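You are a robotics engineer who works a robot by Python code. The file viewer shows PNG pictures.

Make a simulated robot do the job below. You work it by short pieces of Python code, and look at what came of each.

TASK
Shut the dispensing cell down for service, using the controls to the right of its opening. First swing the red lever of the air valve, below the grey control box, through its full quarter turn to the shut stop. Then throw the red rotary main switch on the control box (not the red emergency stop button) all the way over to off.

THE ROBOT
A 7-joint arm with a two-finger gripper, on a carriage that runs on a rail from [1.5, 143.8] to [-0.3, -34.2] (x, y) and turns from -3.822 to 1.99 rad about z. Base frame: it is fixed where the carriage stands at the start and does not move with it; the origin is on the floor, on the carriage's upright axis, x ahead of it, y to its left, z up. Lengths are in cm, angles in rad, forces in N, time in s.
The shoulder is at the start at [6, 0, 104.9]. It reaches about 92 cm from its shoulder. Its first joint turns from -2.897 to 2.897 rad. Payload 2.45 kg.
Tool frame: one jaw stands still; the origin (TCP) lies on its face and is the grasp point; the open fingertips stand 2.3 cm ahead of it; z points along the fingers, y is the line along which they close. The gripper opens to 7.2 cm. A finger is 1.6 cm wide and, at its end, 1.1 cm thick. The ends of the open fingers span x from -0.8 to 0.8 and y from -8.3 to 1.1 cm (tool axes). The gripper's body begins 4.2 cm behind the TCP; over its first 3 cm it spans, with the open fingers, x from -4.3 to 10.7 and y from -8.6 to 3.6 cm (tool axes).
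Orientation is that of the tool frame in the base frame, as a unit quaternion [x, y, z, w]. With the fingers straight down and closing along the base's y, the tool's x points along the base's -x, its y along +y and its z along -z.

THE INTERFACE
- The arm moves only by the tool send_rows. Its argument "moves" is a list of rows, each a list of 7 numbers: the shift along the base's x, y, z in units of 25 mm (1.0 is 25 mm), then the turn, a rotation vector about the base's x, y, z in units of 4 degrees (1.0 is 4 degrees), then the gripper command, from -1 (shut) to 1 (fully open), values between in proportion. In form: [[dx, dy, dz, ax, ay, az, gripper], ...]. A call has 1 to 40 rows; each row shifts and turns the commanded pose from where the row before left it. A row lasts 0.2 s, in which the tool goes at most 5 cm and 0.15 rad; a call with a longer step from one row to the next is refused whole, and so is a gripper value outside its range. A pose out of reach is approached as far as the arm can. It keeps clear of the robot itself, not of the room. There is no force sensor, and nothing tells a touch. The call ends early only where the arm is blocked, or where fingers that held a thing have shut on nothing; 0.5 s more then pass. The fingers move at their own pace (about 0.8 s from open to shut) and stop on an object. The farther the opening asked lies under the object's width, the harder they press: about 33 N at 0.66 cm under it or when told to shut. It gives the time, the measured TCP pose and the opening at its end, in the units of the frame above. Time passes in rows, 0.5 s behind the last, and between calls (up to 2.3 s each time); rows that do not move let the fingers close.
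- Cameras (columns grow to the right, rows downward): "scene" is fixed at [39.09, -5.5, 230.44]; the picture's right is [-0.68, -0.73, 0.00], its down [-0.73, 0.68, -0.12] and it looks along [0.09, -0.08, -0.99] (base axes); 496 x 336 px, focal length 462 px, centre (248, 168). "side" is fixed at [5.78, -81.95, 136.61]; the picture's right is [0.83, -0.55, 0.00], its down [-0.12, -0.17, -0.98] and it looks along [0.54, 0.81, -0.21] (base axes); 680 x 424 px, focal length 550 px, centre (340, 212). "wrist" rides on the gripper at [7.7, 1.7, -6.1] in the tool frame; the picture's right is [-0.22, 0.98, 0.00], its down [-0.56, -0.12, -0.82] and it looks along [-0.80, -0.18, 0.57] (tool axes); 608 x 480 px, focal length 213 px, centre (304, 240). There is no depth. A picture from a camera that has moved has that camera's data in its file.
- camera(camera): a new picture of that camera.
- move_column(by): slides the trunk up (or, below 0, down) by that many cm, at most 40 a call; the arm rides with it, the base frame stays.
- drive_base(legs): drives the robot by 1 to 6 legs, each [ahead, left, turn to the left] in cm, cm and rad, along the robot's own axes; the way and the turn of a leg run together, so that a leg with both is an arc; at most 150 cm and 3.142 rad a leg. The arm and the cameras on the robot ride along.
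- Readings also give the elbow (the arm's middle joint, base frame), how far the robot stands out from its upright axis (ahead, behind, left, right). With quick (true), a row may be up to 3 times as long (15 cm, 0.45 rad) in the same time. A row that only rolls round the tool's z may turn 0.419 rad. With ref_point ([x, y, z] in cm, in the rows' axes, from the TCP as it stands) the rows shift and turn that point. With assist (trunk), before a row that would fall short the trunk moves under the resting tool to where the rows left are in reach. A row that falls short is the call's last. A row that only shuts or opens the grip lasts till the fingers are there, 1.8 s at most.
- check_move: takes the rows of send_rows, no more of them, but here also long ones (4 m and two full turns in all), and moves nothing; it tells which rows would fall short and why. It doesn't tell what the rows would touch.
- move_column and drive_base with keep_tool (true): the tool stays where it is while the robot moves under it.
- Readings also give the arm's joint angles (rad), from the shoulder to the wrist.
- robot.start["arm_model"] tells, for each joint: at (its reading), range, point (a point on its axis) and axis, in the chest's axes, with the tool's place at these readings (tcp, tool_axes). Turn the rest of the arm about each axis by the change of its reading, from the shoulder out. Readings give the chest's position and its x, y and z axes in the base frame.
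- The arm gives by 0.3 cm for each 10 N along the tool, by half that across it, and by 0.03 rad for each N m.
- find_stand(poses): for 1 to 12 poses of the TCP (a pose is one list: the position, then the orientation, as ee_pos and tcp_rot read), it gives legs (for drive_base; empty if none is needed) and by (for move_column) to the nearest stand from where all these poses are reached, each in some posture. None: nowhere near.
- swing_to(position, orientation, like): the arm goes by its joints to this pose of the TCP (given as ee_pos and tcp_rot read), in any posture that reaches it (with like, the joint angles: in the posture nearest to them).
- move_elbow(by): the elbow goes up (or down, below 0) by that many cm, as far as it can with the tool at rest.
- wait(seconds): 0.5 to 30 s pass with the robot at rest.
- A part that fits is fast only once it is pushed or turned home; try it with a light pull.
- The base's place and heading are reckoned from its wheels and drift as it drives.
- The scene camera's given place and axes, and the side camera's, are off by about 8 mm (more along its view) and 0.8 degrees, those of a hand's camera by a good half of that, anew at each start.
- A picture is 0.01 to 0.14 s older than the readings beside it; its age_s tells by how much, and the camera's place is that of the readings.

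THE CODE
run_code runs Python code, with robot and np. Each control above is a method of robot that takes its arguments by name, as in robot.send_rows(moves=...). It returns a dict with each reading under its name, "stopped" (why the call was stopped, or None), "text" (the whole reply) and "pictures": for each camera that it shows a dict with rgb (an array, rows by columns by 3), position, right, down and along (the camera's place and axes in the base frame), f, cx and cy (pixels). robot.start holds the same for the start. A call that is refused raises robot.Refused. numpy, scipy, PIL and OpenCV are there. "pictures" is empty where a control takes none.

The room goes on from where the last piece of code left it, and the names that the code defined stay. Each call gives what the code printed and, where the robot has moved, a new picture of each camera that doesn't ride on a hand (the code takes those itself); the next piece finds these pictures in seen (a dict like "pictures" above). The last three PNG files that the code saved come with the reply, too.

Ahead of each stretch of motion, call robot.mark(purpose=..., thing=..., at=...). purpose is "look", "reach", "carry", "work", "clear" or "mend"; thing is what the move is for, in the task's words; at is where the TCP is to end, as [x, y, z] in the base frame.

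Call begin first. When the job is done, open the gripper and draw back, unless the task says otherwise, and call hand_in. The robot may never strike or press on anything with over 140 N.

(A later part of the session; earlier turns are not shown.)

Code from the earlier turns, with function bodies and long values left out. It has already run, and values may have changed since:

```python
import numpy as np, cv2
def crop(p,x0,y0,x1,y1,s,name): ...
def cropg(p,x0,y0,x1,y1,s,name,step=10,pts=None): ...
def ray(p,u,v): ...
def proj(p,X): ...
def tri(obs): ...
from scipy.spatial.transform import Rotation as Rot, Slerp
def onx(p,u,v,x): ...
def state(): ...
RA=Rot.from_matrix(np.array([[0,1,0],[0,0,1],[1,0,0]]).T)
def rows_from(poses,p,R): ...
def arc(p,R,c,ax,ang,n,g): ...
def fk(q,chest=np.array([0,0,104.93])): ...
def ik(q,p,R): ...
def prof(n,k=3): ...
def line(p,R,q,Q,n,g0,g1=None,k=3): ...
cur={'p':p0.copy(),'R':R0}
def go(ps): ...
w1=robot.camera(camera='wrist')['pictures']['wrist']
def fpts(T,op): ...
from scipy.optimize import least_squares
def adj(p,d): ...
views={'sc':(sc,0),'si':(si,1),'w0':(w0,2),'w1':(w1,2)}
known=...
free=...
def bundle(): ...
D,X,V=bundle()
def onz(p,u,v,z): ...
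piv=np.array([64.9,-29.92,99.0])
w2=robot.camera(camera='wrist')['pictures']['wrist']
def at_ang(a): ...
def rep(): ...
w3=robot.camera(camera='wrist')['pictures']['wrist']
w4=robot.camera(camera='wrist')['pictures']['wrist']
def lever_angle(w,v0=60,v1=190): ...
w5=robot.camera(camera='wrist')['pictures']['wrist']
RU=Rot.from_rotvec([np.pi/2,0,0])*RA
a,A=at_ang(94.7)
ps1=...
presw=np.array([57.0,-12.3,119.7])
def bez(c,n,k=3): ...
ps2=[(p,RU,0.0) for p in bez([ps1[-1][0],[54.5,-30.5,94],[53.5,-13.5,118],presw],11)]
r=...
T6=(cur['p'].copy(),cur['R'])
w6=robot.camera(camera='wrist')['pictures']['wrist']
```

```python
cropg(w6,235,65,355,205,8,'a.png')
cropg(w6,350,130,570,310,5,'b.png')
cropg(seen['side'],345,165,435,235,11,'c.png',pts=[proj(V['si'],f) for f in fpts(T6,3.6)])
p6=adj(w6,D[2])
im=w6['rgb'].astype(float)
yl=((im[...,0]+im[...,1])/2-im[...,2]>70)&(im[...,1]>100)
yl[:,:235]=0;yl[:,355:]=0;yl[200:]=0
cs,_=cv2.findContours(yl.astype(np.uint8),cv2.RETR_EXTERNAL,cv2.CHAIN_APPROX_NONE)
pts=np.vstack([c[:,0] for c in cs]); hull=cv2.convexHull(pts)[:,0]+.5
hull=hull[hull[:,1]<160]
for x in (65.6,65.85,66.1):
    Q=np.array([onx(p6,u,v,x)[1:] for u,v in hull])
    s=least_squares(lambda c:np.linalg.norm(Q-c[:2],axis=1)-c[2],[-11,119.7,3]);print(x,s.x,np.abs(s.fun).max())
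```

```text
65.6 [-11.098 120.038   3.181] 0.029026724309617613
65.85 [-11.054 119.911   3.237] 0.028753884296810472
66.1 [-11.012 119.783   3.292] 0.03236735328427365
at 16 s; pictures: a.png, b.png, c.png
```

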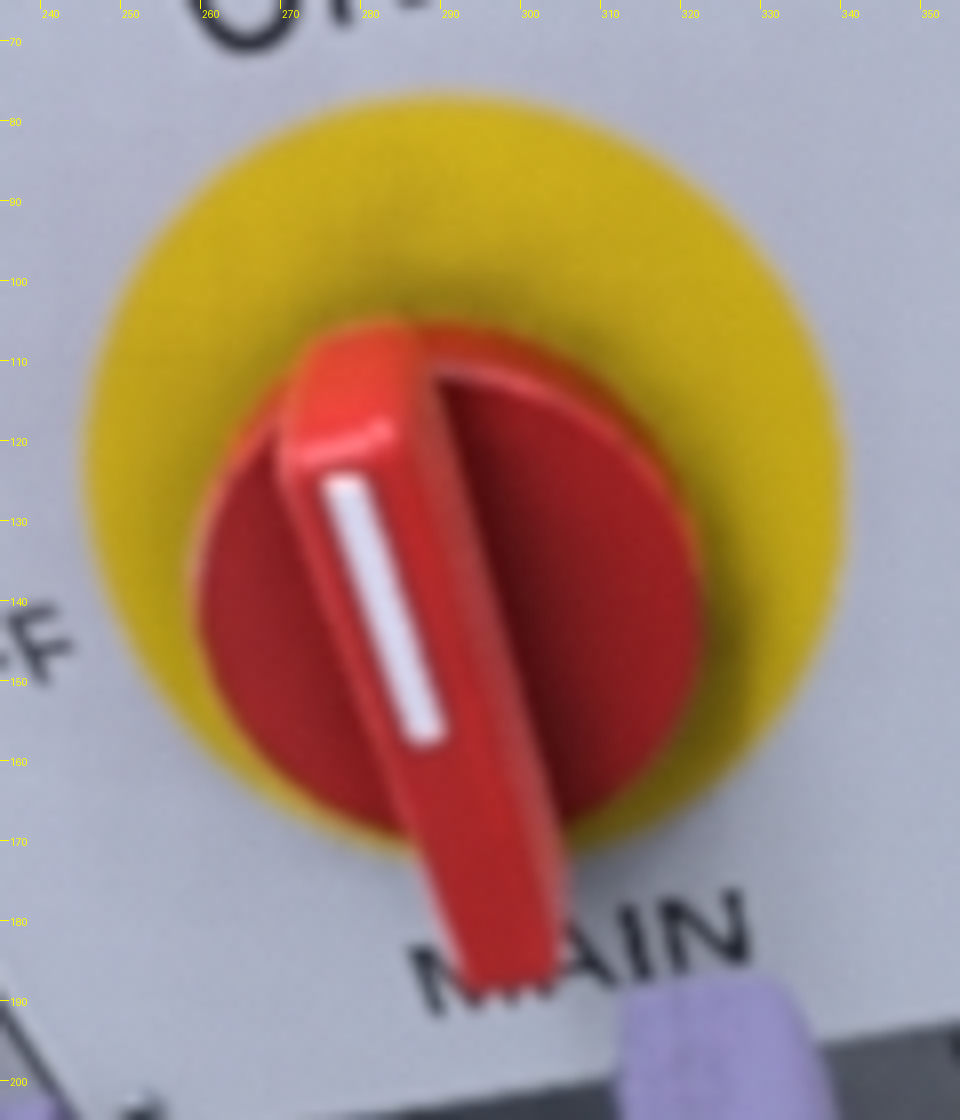

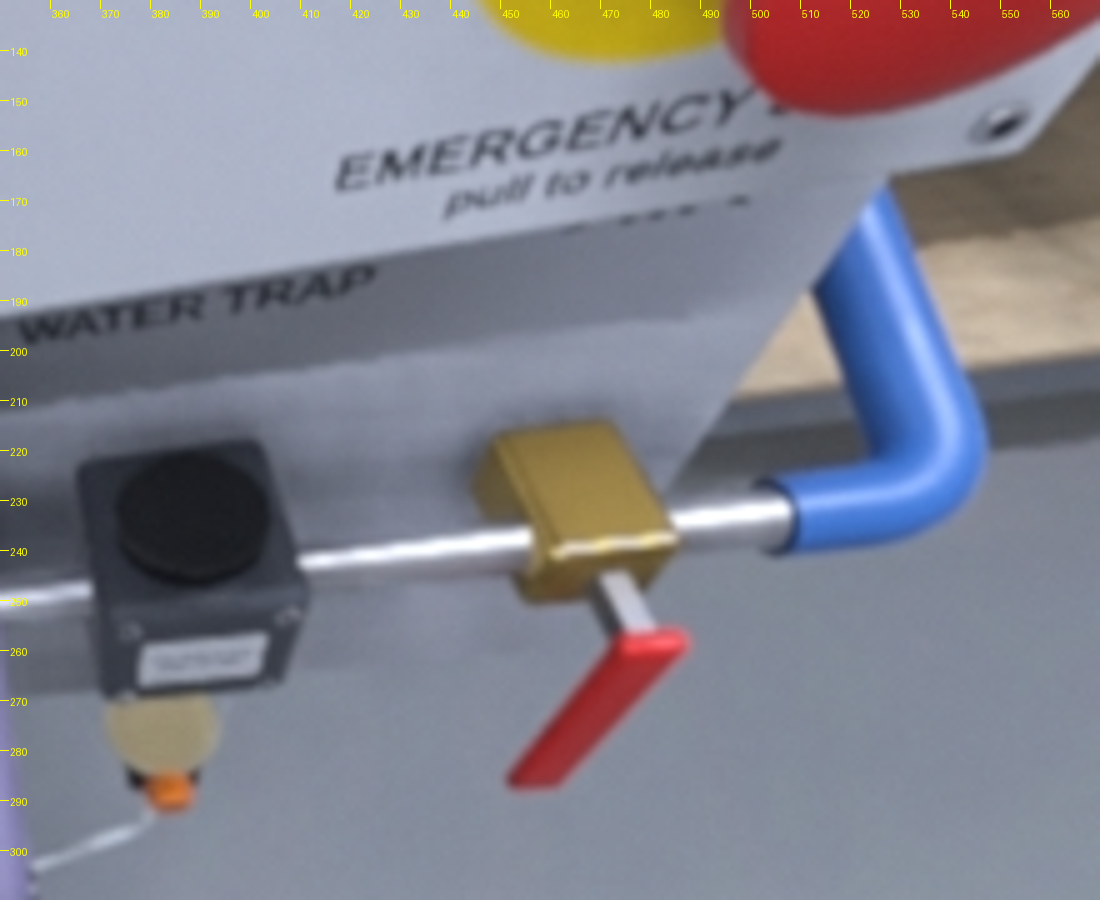

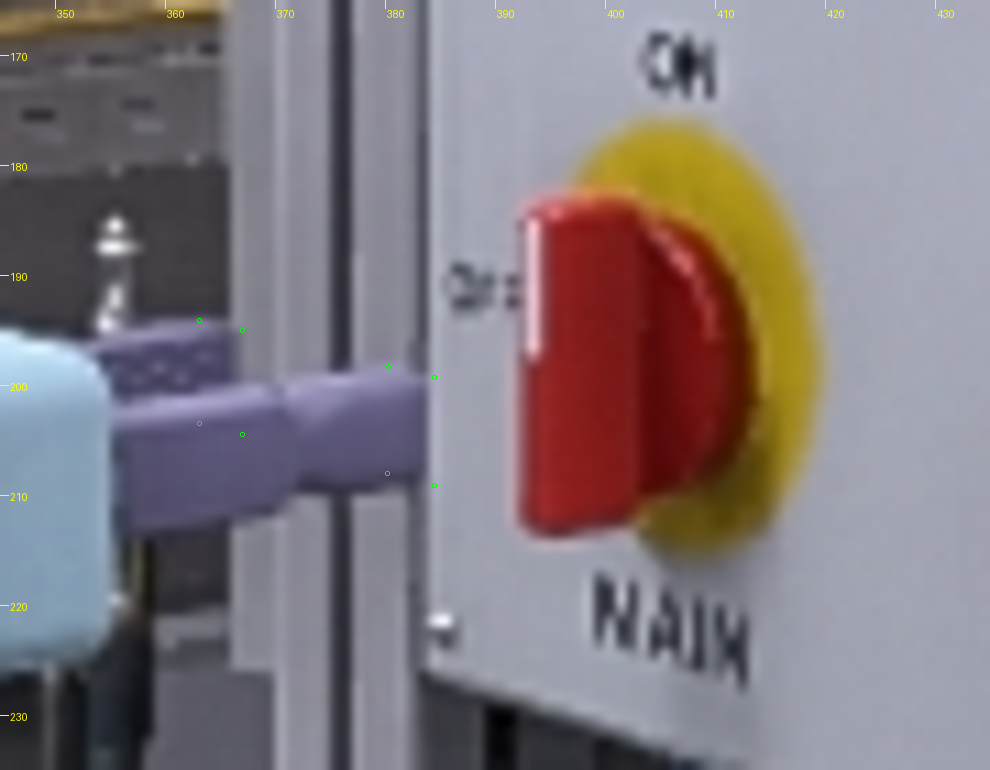

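```python
views['w6']=(w6,2); views['w2']=(w2,2); views['w4']=(w4,2)
uc=proj(p6,[65.85,-11.054,119.911])
free['swY'].append(('w6',uc[0],uc[1],1))
free['swTop']=[('sc',189,136,1.0),('si',393.4,184.8,.6),('w6',277.7,124.3,1)]
free['swMid']=[('si',393.4,197.6,.6),('w6',288.6,158,1)]
free['screwBR'].append(('w6',549.5,154.5,1.5)); free['screwBL'].append(('w6',252.7,203.7,1))
free['orange']+= [('w6',384,288.5,1),('w4',192,266,2)]
free['plateBR']+=[('w2',123.5,161,1.5),('w4',371,202.5,1.5)]
free['plateTR']+=[('w2',506,63,2)]
free['rootBot']+=[('w2',190,35,2.5)]
known+=[('si',T6,[.8,1.1,2.3],384,199,1),('si',T6,[-.8,1.1,2.3],384,209,1)]
D,X,V=bundle()
p6=V['w6']
for x in (X['swY'][0],):
    Q=np.array([onx(p6,u,v,x)[1:] for u,v in hull])
    s=least_squares(lambda c:np.linalg.norm(Q-c[:2],axis=1)-c[2],[-11,119.7,3]);print(x,s.x)
disc=[(259.3,140),(262,128),(268,118.5),(292,111),(305,114),(316,122.5),(322.5,137),(321,150),(314,162),(306,167.5),(285,169),(274,164),(265,156)]
for x in (64.6,64.8,65.0,65.2):
    Q=np.array([onx(p6,u,v,x)[1:] for u,v in disc])
    s=least_squares(lambda c:np.linalg.norm(Q-c[:2],axis=1)-c[2],[-11,119.7,3]);print('disc',x,s.x)
xf=X['swMid'][0]+.1
for uv in [(270,123),(286,120),(292.5,188),(305.3,187),(280,153),(296.5,153)]: print(uv,onx(p6,*uv,xf))
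for uv in [(289.5,112),(298,141),(305,168)]: print(uv,onx(p6,*uv,65.0))
```

```text
23.353397460388145 [[ 0.46   0.114  0.866 -0.     0.01  -0.004]
 [-0.422 -0.328  0.864 -0.002  0.     0.009]
 [-0.434 -0.297  0.229  0.001 -0.013  0.005]] -0.05831064405992146
w1 [0.8, -4.2, 2.3] [-0.5 -1.7]
w1 [-0.8, -4.2, 2.3] [-0.   0.3]
w1 [0.8, 0, 2.3] [-1.8 -1.3]
w0 [0.8, -7.18, 2.3] [2.2 0. ]
w0 [-0.8, -7.18, 2.3] [2.8 0.8]
si [-0.8, 0, 2.3] [0.  1.5]
si [-0.8, 1.1, 2.3] [-0.2  1.1]
si [-0.8, -4.2, 2.3] [-0.1 -0.5]
si [0.8, -4.2, 2.3] [-0.6 -0.4]
sc [-0.8, 1.1, 2.3] [-0.1  0.3]
sc [0.8, 1.1, 2.3] [0.1 0.4]
sc [0.8, -4.2, 2.3] [-0.3 -0.2]
si [0.8, 1.1, 2.3] [-0.   0.4]
si [-0.8, 1.1, 2.3] [-0.1  0.3]
tipBot [ 64.53 -38.37  98.32] [0.1  0.06 0.06] [('w1', 0.0, 0.3), ('si', -0.1, -0.3), ('w0', 0.3, -0.4)]
tipTop [ 64.52 -38.37  99.72] [0.1  0.06 0.07] [('w1', -0.1, -0.0), ('si', -0.0, -0.1), ('sc', -0.2, -0.4), ('w0', -1.0, -0.0)]
rootBot [ 64.63 -29.13  98.33] [0.11 0.05 0.06] [('w1', -0.1, -2.3), ('si', 0.2, -0.2), ('w0', 0.1, -0.1), ('sc', -0.0, -0.1), ('w2', -0.5, 3.4)]
rootTop [ 64.63 -29.11  99.73] [0.11 0.07 0.08] [('si', 0.1, 0.3), ('w0', -1.0, 0.3), ('sc', -0.1, -0.1)]
brassTR [ 67.29 -31.52 100.31] [0.15 0.07 0.09] [('w1', 0.4, -0.4), ('si', -0.1, 0.3), ('sc', 0.1, -0.2)]
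plateTR [ 71.72 -34.43 110.17] [0.13 0.06 0.09] [('w1', 1.7, -0.2), ('si', -0.1, -0.1), ('w2', -1.0, 2.8)]
plateBR [ 71.71 -34.46  86.2 ] [0.13 0.06 0.15] [('w1', -0.5, -1.2), ('w0', -0.2, 0.8), ('w2', -1.2, 0.2), ('w4', -0.1, -1.1)]
estop [ 62.62 -24.32 119.52] [0.13 0.08 0.1 ] [('sc', 0.1, -0.1), ('si', 0.0, -0.1), ('w0', 0.1, -0.1)]
estopY [ 65.78 -24.06 119.82] [0.15 0.11 0.13] [('sc', 0.1, 0.4), ('si', 0.6, -0.4), ('w0', 0.1, -0.4)]
orange [ 66.67 -19.41  87.62] [0.12 0.1  0.14] [('sc', -0.1, -0.2), ('si', -0.0, 0.1), ('w0', -0.1, 0.1), ('w6', -0.1, -0.1), ('w4', -0.5, 0.6)]
screwBR [ 65.67 -29.33 114.01] [0.12 0.07 0.08] [('si', 0.0, -0.1), ('w0', 0.0, 0.2), ('w6', 0.1, 0.4)]
screwBL [ 65.93  -5.32 114.01] [0.14 0.08 0.08] [('si', 0.3, 0.1), ('w0', 0.2, 0.0), ('sc', 0.3, 0.0), ('w6', -0.0, 0.3)]
holder [61.42 -2.36 87.13] [0.2  0.18 0.21] [('sc', 0.3, 0.2), ('si', -0.1, 0.1), ('w0', 0.2, 0.6)]
blue [ 65.27 -17.28 128.75] [0.17 0.14 0.13] [('sc', -0.0, -0.1), ('si', -0.1, 0.0)]
green [ 65.36  -9.24 128.78] [0.18 0.15 0.14] [('sc', 0.0, 0.1), ('si', 0.1, -0.0)]
dispBL [ 65.83  -6.76 139.9 ] [0.2  0.16 0.14] [('sc', -0.1, 0.1), ('si', 0.1, 0.4)]
dispBR [ 65.67 -27.57 139.89] [0.2  0.16 0.13] [('sc', 0.0, -0.2), ('si', -0.1, -0.3)]
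dispTL [ 65.83  -6.76 148.58] [0.2  0.16 0.17] [('sc', 0.1, 0.2), ('si', 0.2, -0.1)]
swY [ 66.01 -10.99 119.76] [0.17 0.08 0.11] [('sc', 0.0, -0.2), ('si', -0.0, -0.1), ('w6', -0.1, 0.1)]
swTop [ 63.17 -10.77 121.89] [0.19 0.08 0.1 ] [('sc', -0.3, -1.0), ('si', -0.2, -0.1), ('w6', 0.1, 0.1)]
hose [ 68.23 -34.38  99.17] [0.2  0.14 0.18] [('sc', 0.2, 0.6), ('si', 0.6, -0.3), ('w0', 0.3, -0.4)]
swMid [ 63.27 -10.74 119.7 ] [0.19 0.1  0.12] [('si', -0.0, 0.0), ('w6', 0.0, -0.0)]
66.00867435364424 [-11.001 119.771   3.278]
disc 64.6 [-10.912 119.834   2.074]
disc 64.8 [-10.872 119.723   2.104]
disc 65.0 [-10.83  119.612   2.134]
disc 65.2 [-10.793 119.501   2.168]
(270, 123) [ 63.37 -10.33 121.97]
(286, 120) [ 63.37 -11.24 121.92]
(292.5, 188) [ 63.37 -10.29 117.19]
(305.3, 187) [ 63.37 -11.23 117.07]
(280, 153) [ 63.37 -10.29 120.09]
(296.5, 153) [ 63.37 -11.3  119.86]
(289.5, 112) [ 65.   -11.28 121.6 ]
(298, 141) [ 65.   -11.33 119.7 ]
(305, 168) [ 65.   -11.31 117.51]
at 16 s; pictures: none, as the robot has not moved
```

```python
sw=np.array([63.8,-10.9,119.77])
gs=np.array([62.2,-11.42,119.77])
cur['p'],cur['R']=np.array([56.97,-12.31,119.56]),RU
robot.mark(purpose='reach',thing='red rotary main switch',at=gs.tolist())
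ps=[([58.1,-12.2,119.7],RU,-.05),([59.7,-12.05,119.77],RU,-.15),([61.2,-11.95,119.77],RU,-.25),([62.0,-11.75,119.77],RU,-.3),(gs,RU,-.35)]
chk=ps+arc(gs,RU,sw,[1,0,0],-100,10,-1)
print(robot.check_move(moves=rows_from(chk,cur['p'],cur['R']))['text'])
r=go(ps)
w7=robot.camera(camera='wrist')['pictures']['wrist']
cropg(w7,190,90,390,300,5,'a.png')
s2=robot.camera(camera='side')['pictures']['side']
cropg(s2,345,165,435,235,11,'b.png')
```

```text
every row is in reach
t: 17.4
ee_pos: [62.12, -11.5, 119.91]
tcp_rot: [0.706, 0.001, 0.708, 0.001]
opening: 2.4
joint angles: [0.878, 0.389, 0.721, 2.138, 2.627, 0.977, -0.347]
elbow: [19.45, -12.06, 141.32]
joints allow a turn about the tool's z of: [3.84, -2.967]
trunk travel left (down, up): [-53.2, 5.8]
robot x, y, heading: [-0.15, 0.09, 0.001]
stands out: [64.5, 22.8, 165.0, 55.3]
chest position: [0.07, 0.03, 104.91]
chest axes: [[1.0, 0.0, 0.0], [0.0, 1.0, 0.0], [0.0, 0.0, 1.0]]
aim [ 62.2  -11.42 119.77] [0.707 0.    0.707 0.   ]
at 17 s; pictures: scene, side, a.png, b.png
```

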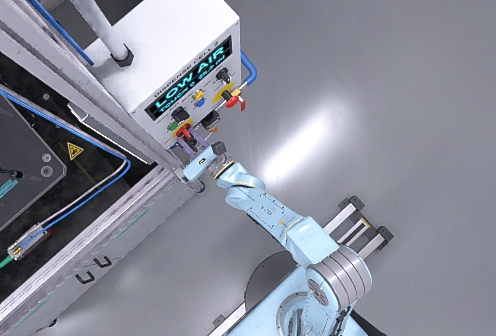

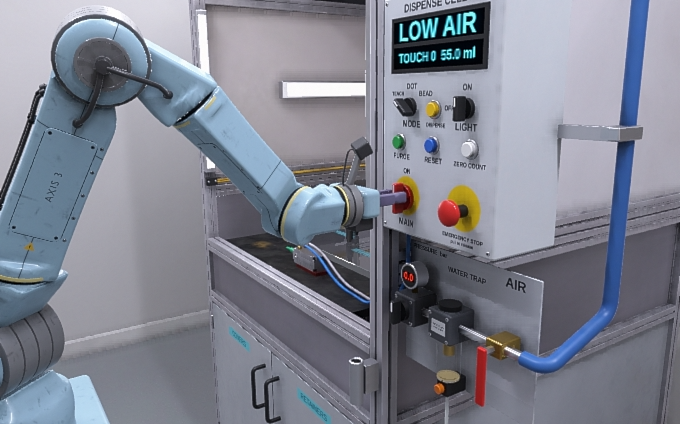

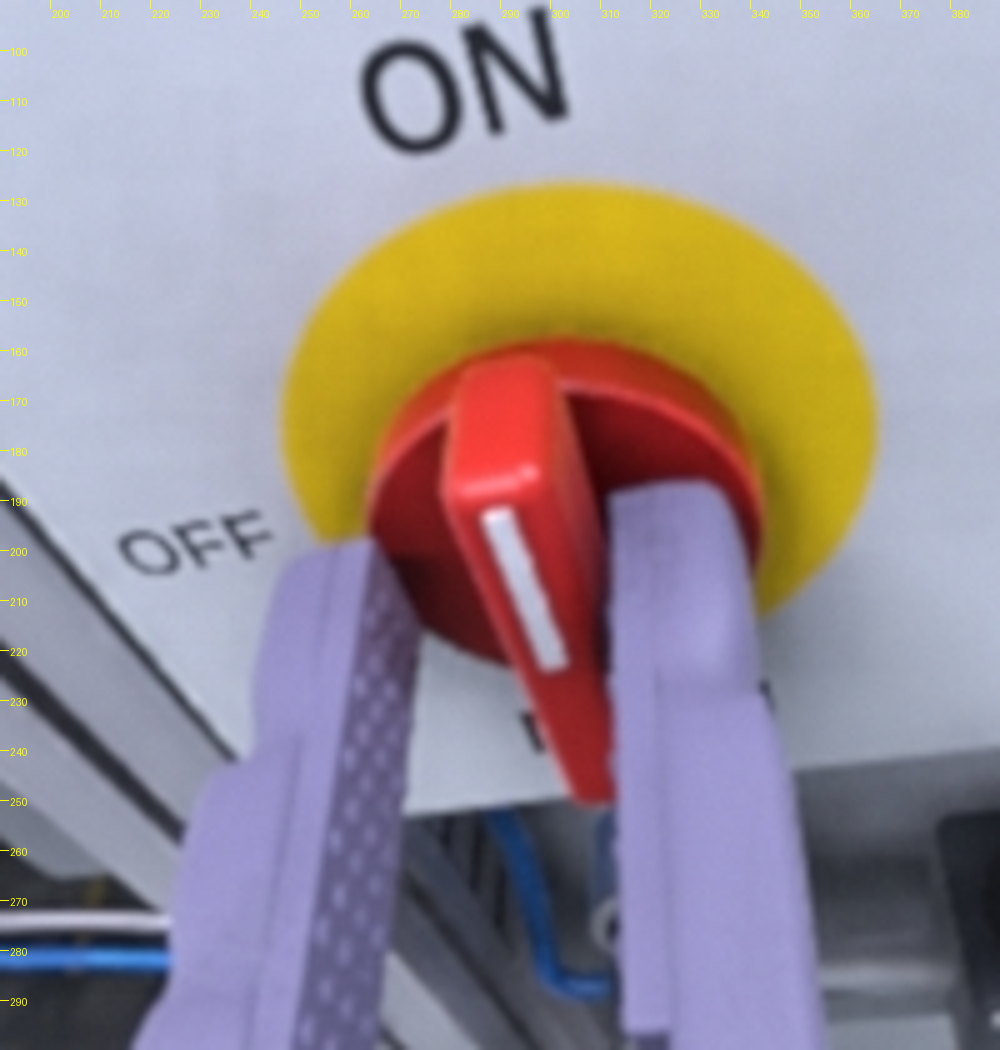

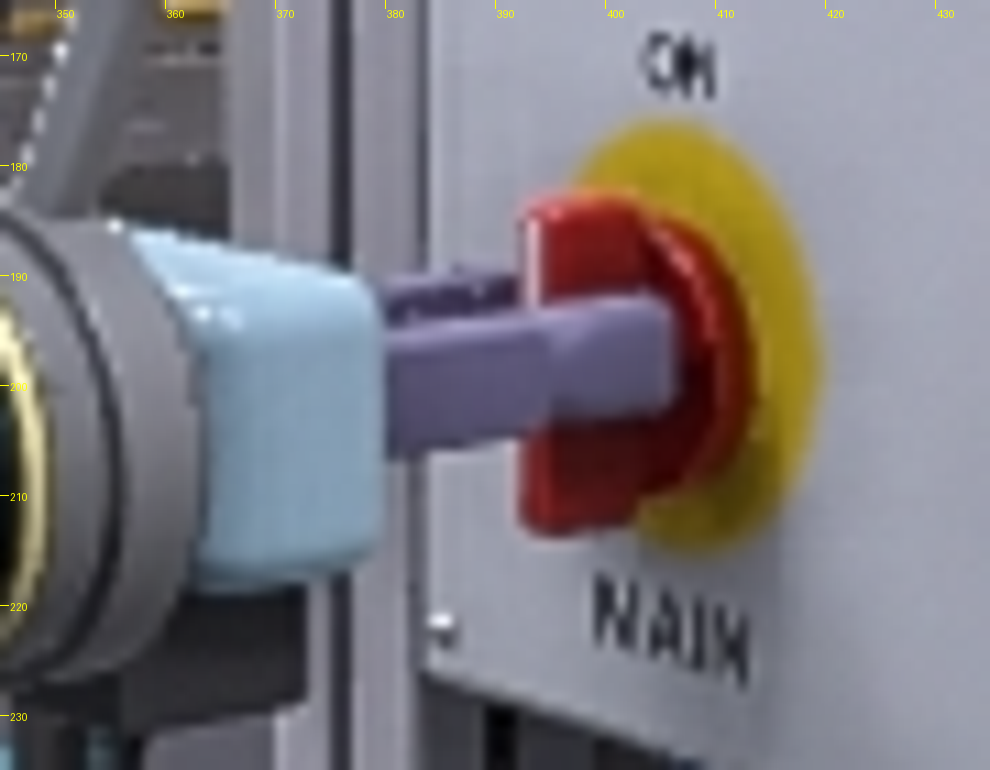

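```python
p7=adj(w7,D[2])
print(tri([(p6,277.7,124.3),(p7,289.3,191.7),(V['si'],393.4,184.8)]),tri([(p6,288.6,158),(p7,301,223.8),(V['si'],393.4,197.6)]))
gs=np.array([62.2,-11.38,119.77])
cur['R']=RU
r=go([(gs,RU,-.6),(gs,RU,-1)])
if r['stopped'] is None and .6<r['opening']<1.4:
    sw=gs+[0,(r['opening']+.05)/2,0]
    def sw_ang(a):
        Dd=Rot.from_rotvec([-np.radians(a),0,0]); return sw+Dd.apply(gs-sw),Dd*RU
    cur['p'],cur['R']=sw_ang(0)
    robot.mark(purpose='work',thing='red rotary main switch',at=sw_ang(90)[0].tolist())
    r=go([(*sw_ang(a),-1) for a in (3,9,17,25,33,41,49,57,65,73,80,86,90,92.5)])
    print(np.degrees((cur['R']*RU.inv()).as_rotvec()))
w8=robot.camera(camera='wrist')['pictures']['wrist']
cropg(w8,190,90,390,300,5,'a.png')
s2=robot.camera(camera='side')['pictures']['side']
cropg(s2,345,165,435,235,11,'b.png')
```

```text
(array([ 63.15, -10.78, 121.87]), [array([0.3, 0.5]), array([ 0. , -1.5]), array([-0.3,  0.1])]) (array([ 63.2 , -10.76, 119.7 ]), [array([0.2, 0.5]), array([ 0.2, -1.3]), array([-0.3,  0. ])])
t: 18.1
ee_pos: [62.27, -11.29, 119.78]
tcp_rot: [0.705, 0.0, 0.709, 0.004]
opening: 0.99
joint angles: [0.869, 0.393, 0.717, 2.14, 2.634, 0.986, -0.36]
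elbow: [19.73, -12.29, 141.38]
joints allow a turn about the tool's z of: [3.84, -2.967]
trunk travel left (down, up): [-53.2, 5.8]
robot x, y, heading: [-0.15, 0.09, 0.001]
stands out: [64.6, 22.8, 165.0, 55.3]
chest position: [0.07, 0.04, 104.91]
chest axes: [[1.0, 0.0, 0.0], [0.0, 1.0, -0.0001], [0.0, 0.0001, 1.0]]
aim [ 62.2  -11.38 119.77] [0.707 0.    0.707 0.   ]
t: 21.2
ee_pos: [62.2, -10.59, 120.07]
tcp_rot: [0.494, 0.506, 0.494, 0.506]
opening: 0.99
joint angles: [0.564, 0.319, 0.351, 2.142, 2.567, 1.018, -1.78]
elbow: [20.49, -7.46, 142.24]
joints allow a turn about the tool's z of: [5.411, -1.396]
trunk travel left (down, up): [-53.2, 5.8]
robot x, y, heading: [-0.15, 0.09, 0.001]
stands out: [64.6, 22.8, 165.0, 55.3]
chest position: [0.08, 0.06, 104.92]
chest axes: [[1.0, 0.0, -0.0001], [0.0, 1.0, -0.0003], [0.0001, 0.0003, 1.0]]
aim [ 62.2   -10.837 120.29 ] [0.489 0.511 0.489 0.511]
[-91.375   0.      0.   ]
at 21 s; pictures: scene, side, a.png, b.png
```

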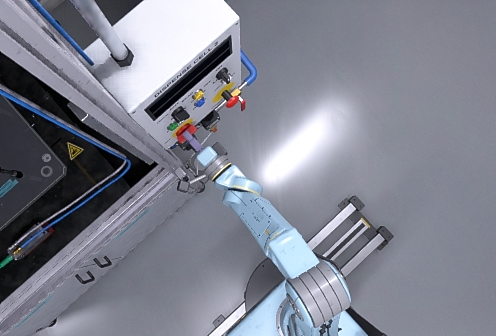

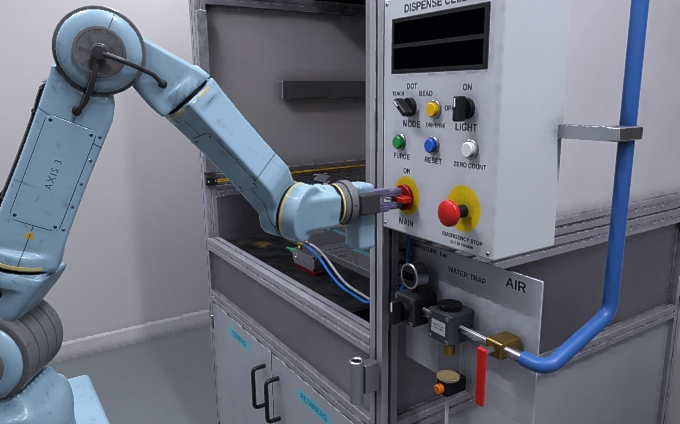

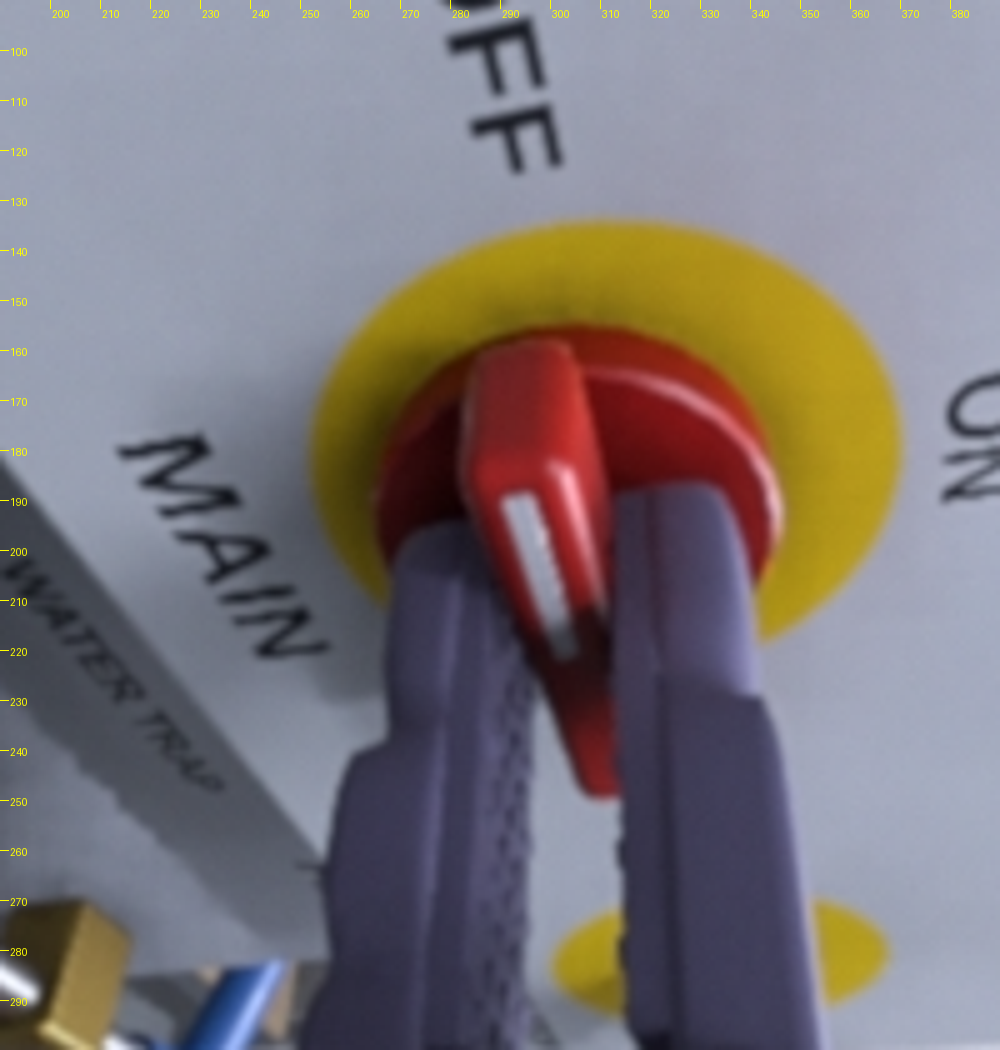

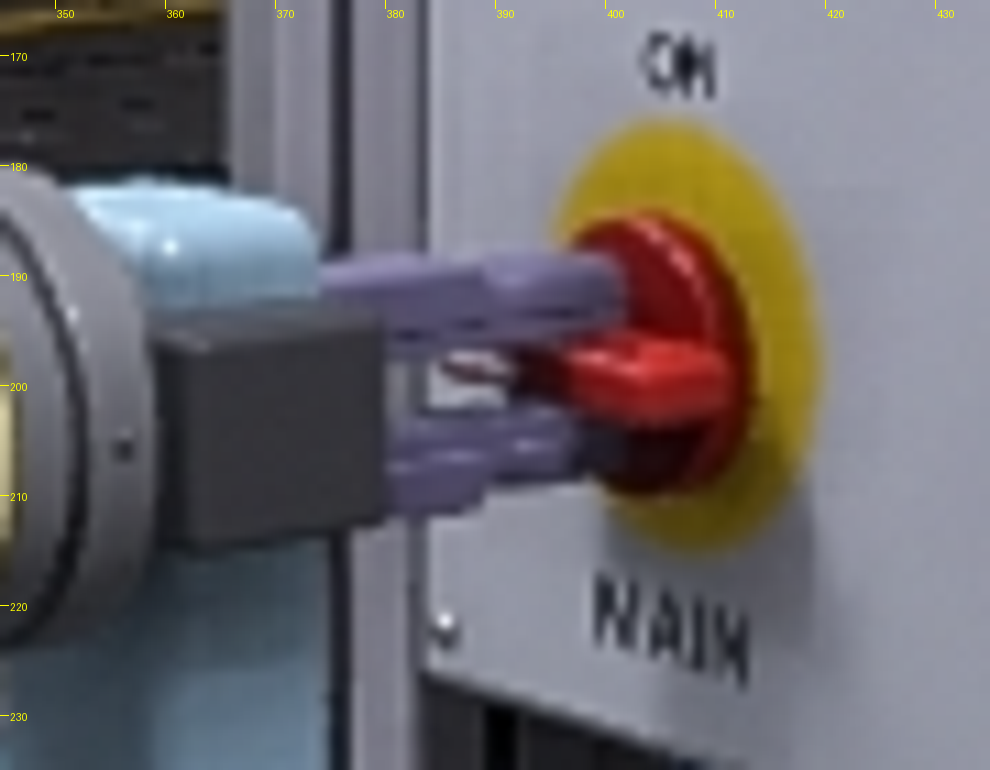

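```python
p8=adj(w8,D[2])
def ang(p,a,b,x=63.15):
    A=onx(p,*a,x);B=onx(p,*b,x);d=A-B;return np.degrees(np.arctan2(d[1],d[2])),A,B
print(ang(p6,(277.7,124.3),(288.6,158)))
print(ang(p7,(289.3,191.7),(301,223.8)))
print(ang(p8,(293.3,188.3),(303.5,221.5)))
print(ang(p7,(278.3,190),(305,250),63.3),ang(p8,(282.3,187),(306.7,249),63.3))
```

```text
(np.float64(0.0), array([ 63.15, -10.77, 121.9 ]), array([ 63.15, -10.77, 119.77]))
(np.float64(-0.8069294551023536), array([ 63.15, -10.76, 121.79]), array([ 63.15, -10.73, 119.66]))
(np.float64(89.19684074818973), array([ 63.15,  -8.41, 119.53]), array([ 63.15, -10.55, 119.5 ]))
(np.float64(0.5943332414715353), array([ 63.3 , -10.29, 121.86]), array([ 63.3 , -10.34, 117.04])) (np.float64(90.7029804227356), array([ 63.3 ,  -8.37, 119.06]), array([ 63.3 , -13.26, 119.12]))
at 21 s; pictures: none, as the robot has not moved
```

```python
a,A=sw_ang(92.5)
cur['p'],cur['R']=a,A
end=np.array([48.0,-10.8,121.0])
ps=[(a,A,-.1),([61.8,-10.8,120.7],RA,0),([60.3,-10.8,120.9],RA,.1),([57.6,-10.8,121],RA,.4),([54.4,-10.8,121],RA,.7),([51.4,-10.8,121],RA,1),([49.1,-10.8,121],RA,1),(end,RA,1)]
print(robot.check_move(moves=rows_from(ps,a,A))['text'])
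robot.mark(purpose='clear',thing='red rotary main switch',at=end.tolist())
r=go(ps)
w9=robot.camera(camera='wrist')['pictures']['wrist']
cropg(w9,0,0,608,480,2,'a.png',step=50)
s2=robot.camera(camera='side')['pictures']['side']
lv=[[64.6,piv[1]+dy,piv[2]+dz] for dy in(-.75,.75) for dz in(.8,-8.45)]
cropg(s2,360,70,580,424,3,'b.png',step=20)
cropg(s2,450,325,540,420,10,'c.png',pts=[proj(V['si'],l) for l in lv])
```

```text
every row is in reach
t: 23.4
ee_pos: [48.03, -10.6, 120.87]
tcp_rot: [0.501, 0.5, 0.499, 0.5]
opening: 7.15
joint angles: [0.681, 0.019, 0.269, 2.517, 2.323, 1.196, -1.634]
elbow: [10.13, -2.12, 145.66]
joints allow a turn about the tool's z of: [4.538, -1.222]
trunk travel left (down, up): [-53.2, 5.8]
robot x, y, heading: [-0.15, 0.09, 0.001]
stands out: [50.4, 22.8, 165.0, 55.3]
chest position: [0.06, 0.03, 104.93]
chest axes: [[1.0, 0.0, 0.0001], [0.0, 1.0, 0.0], [-0.0001, 0.0, 1.0]]
aim [ 48.  -10.8 121. ] [0.5 0.5 0.5 0.5]
at 23 s; pictures: scene, side, a.png, b.png, c.png
```

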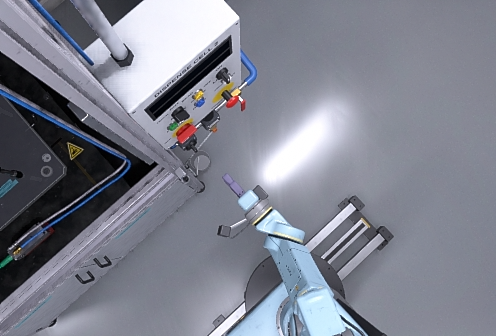

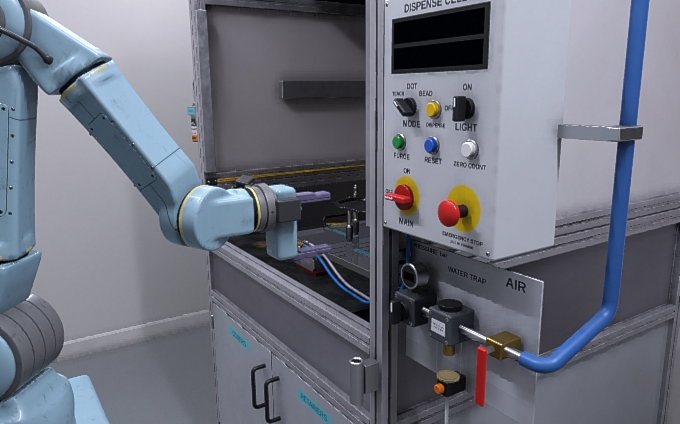

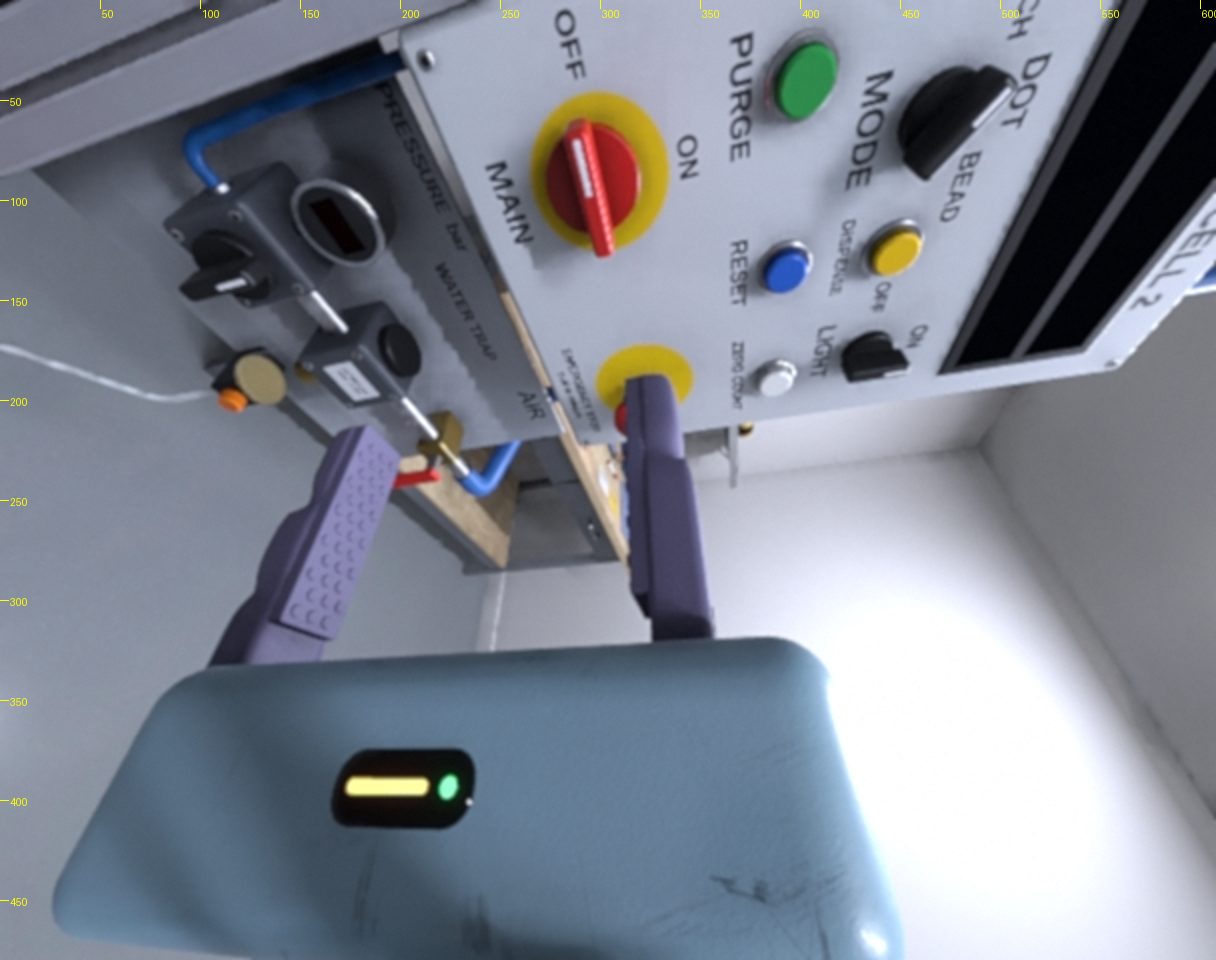

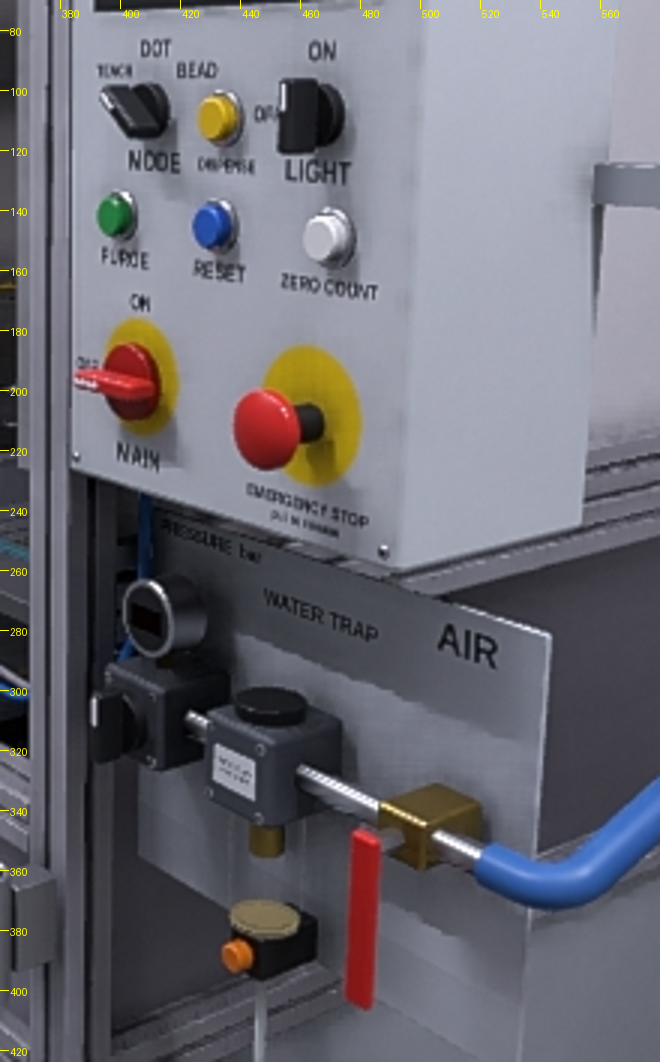

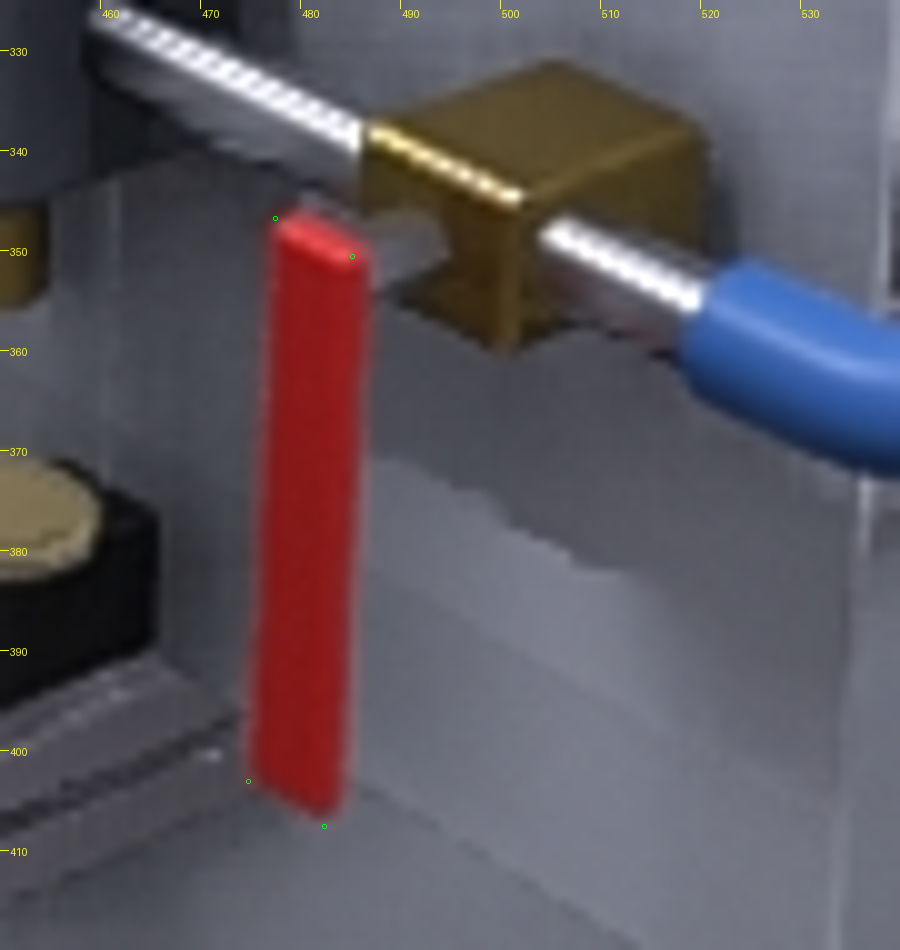

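Request:
hand_in()

```text
Handed in.
```

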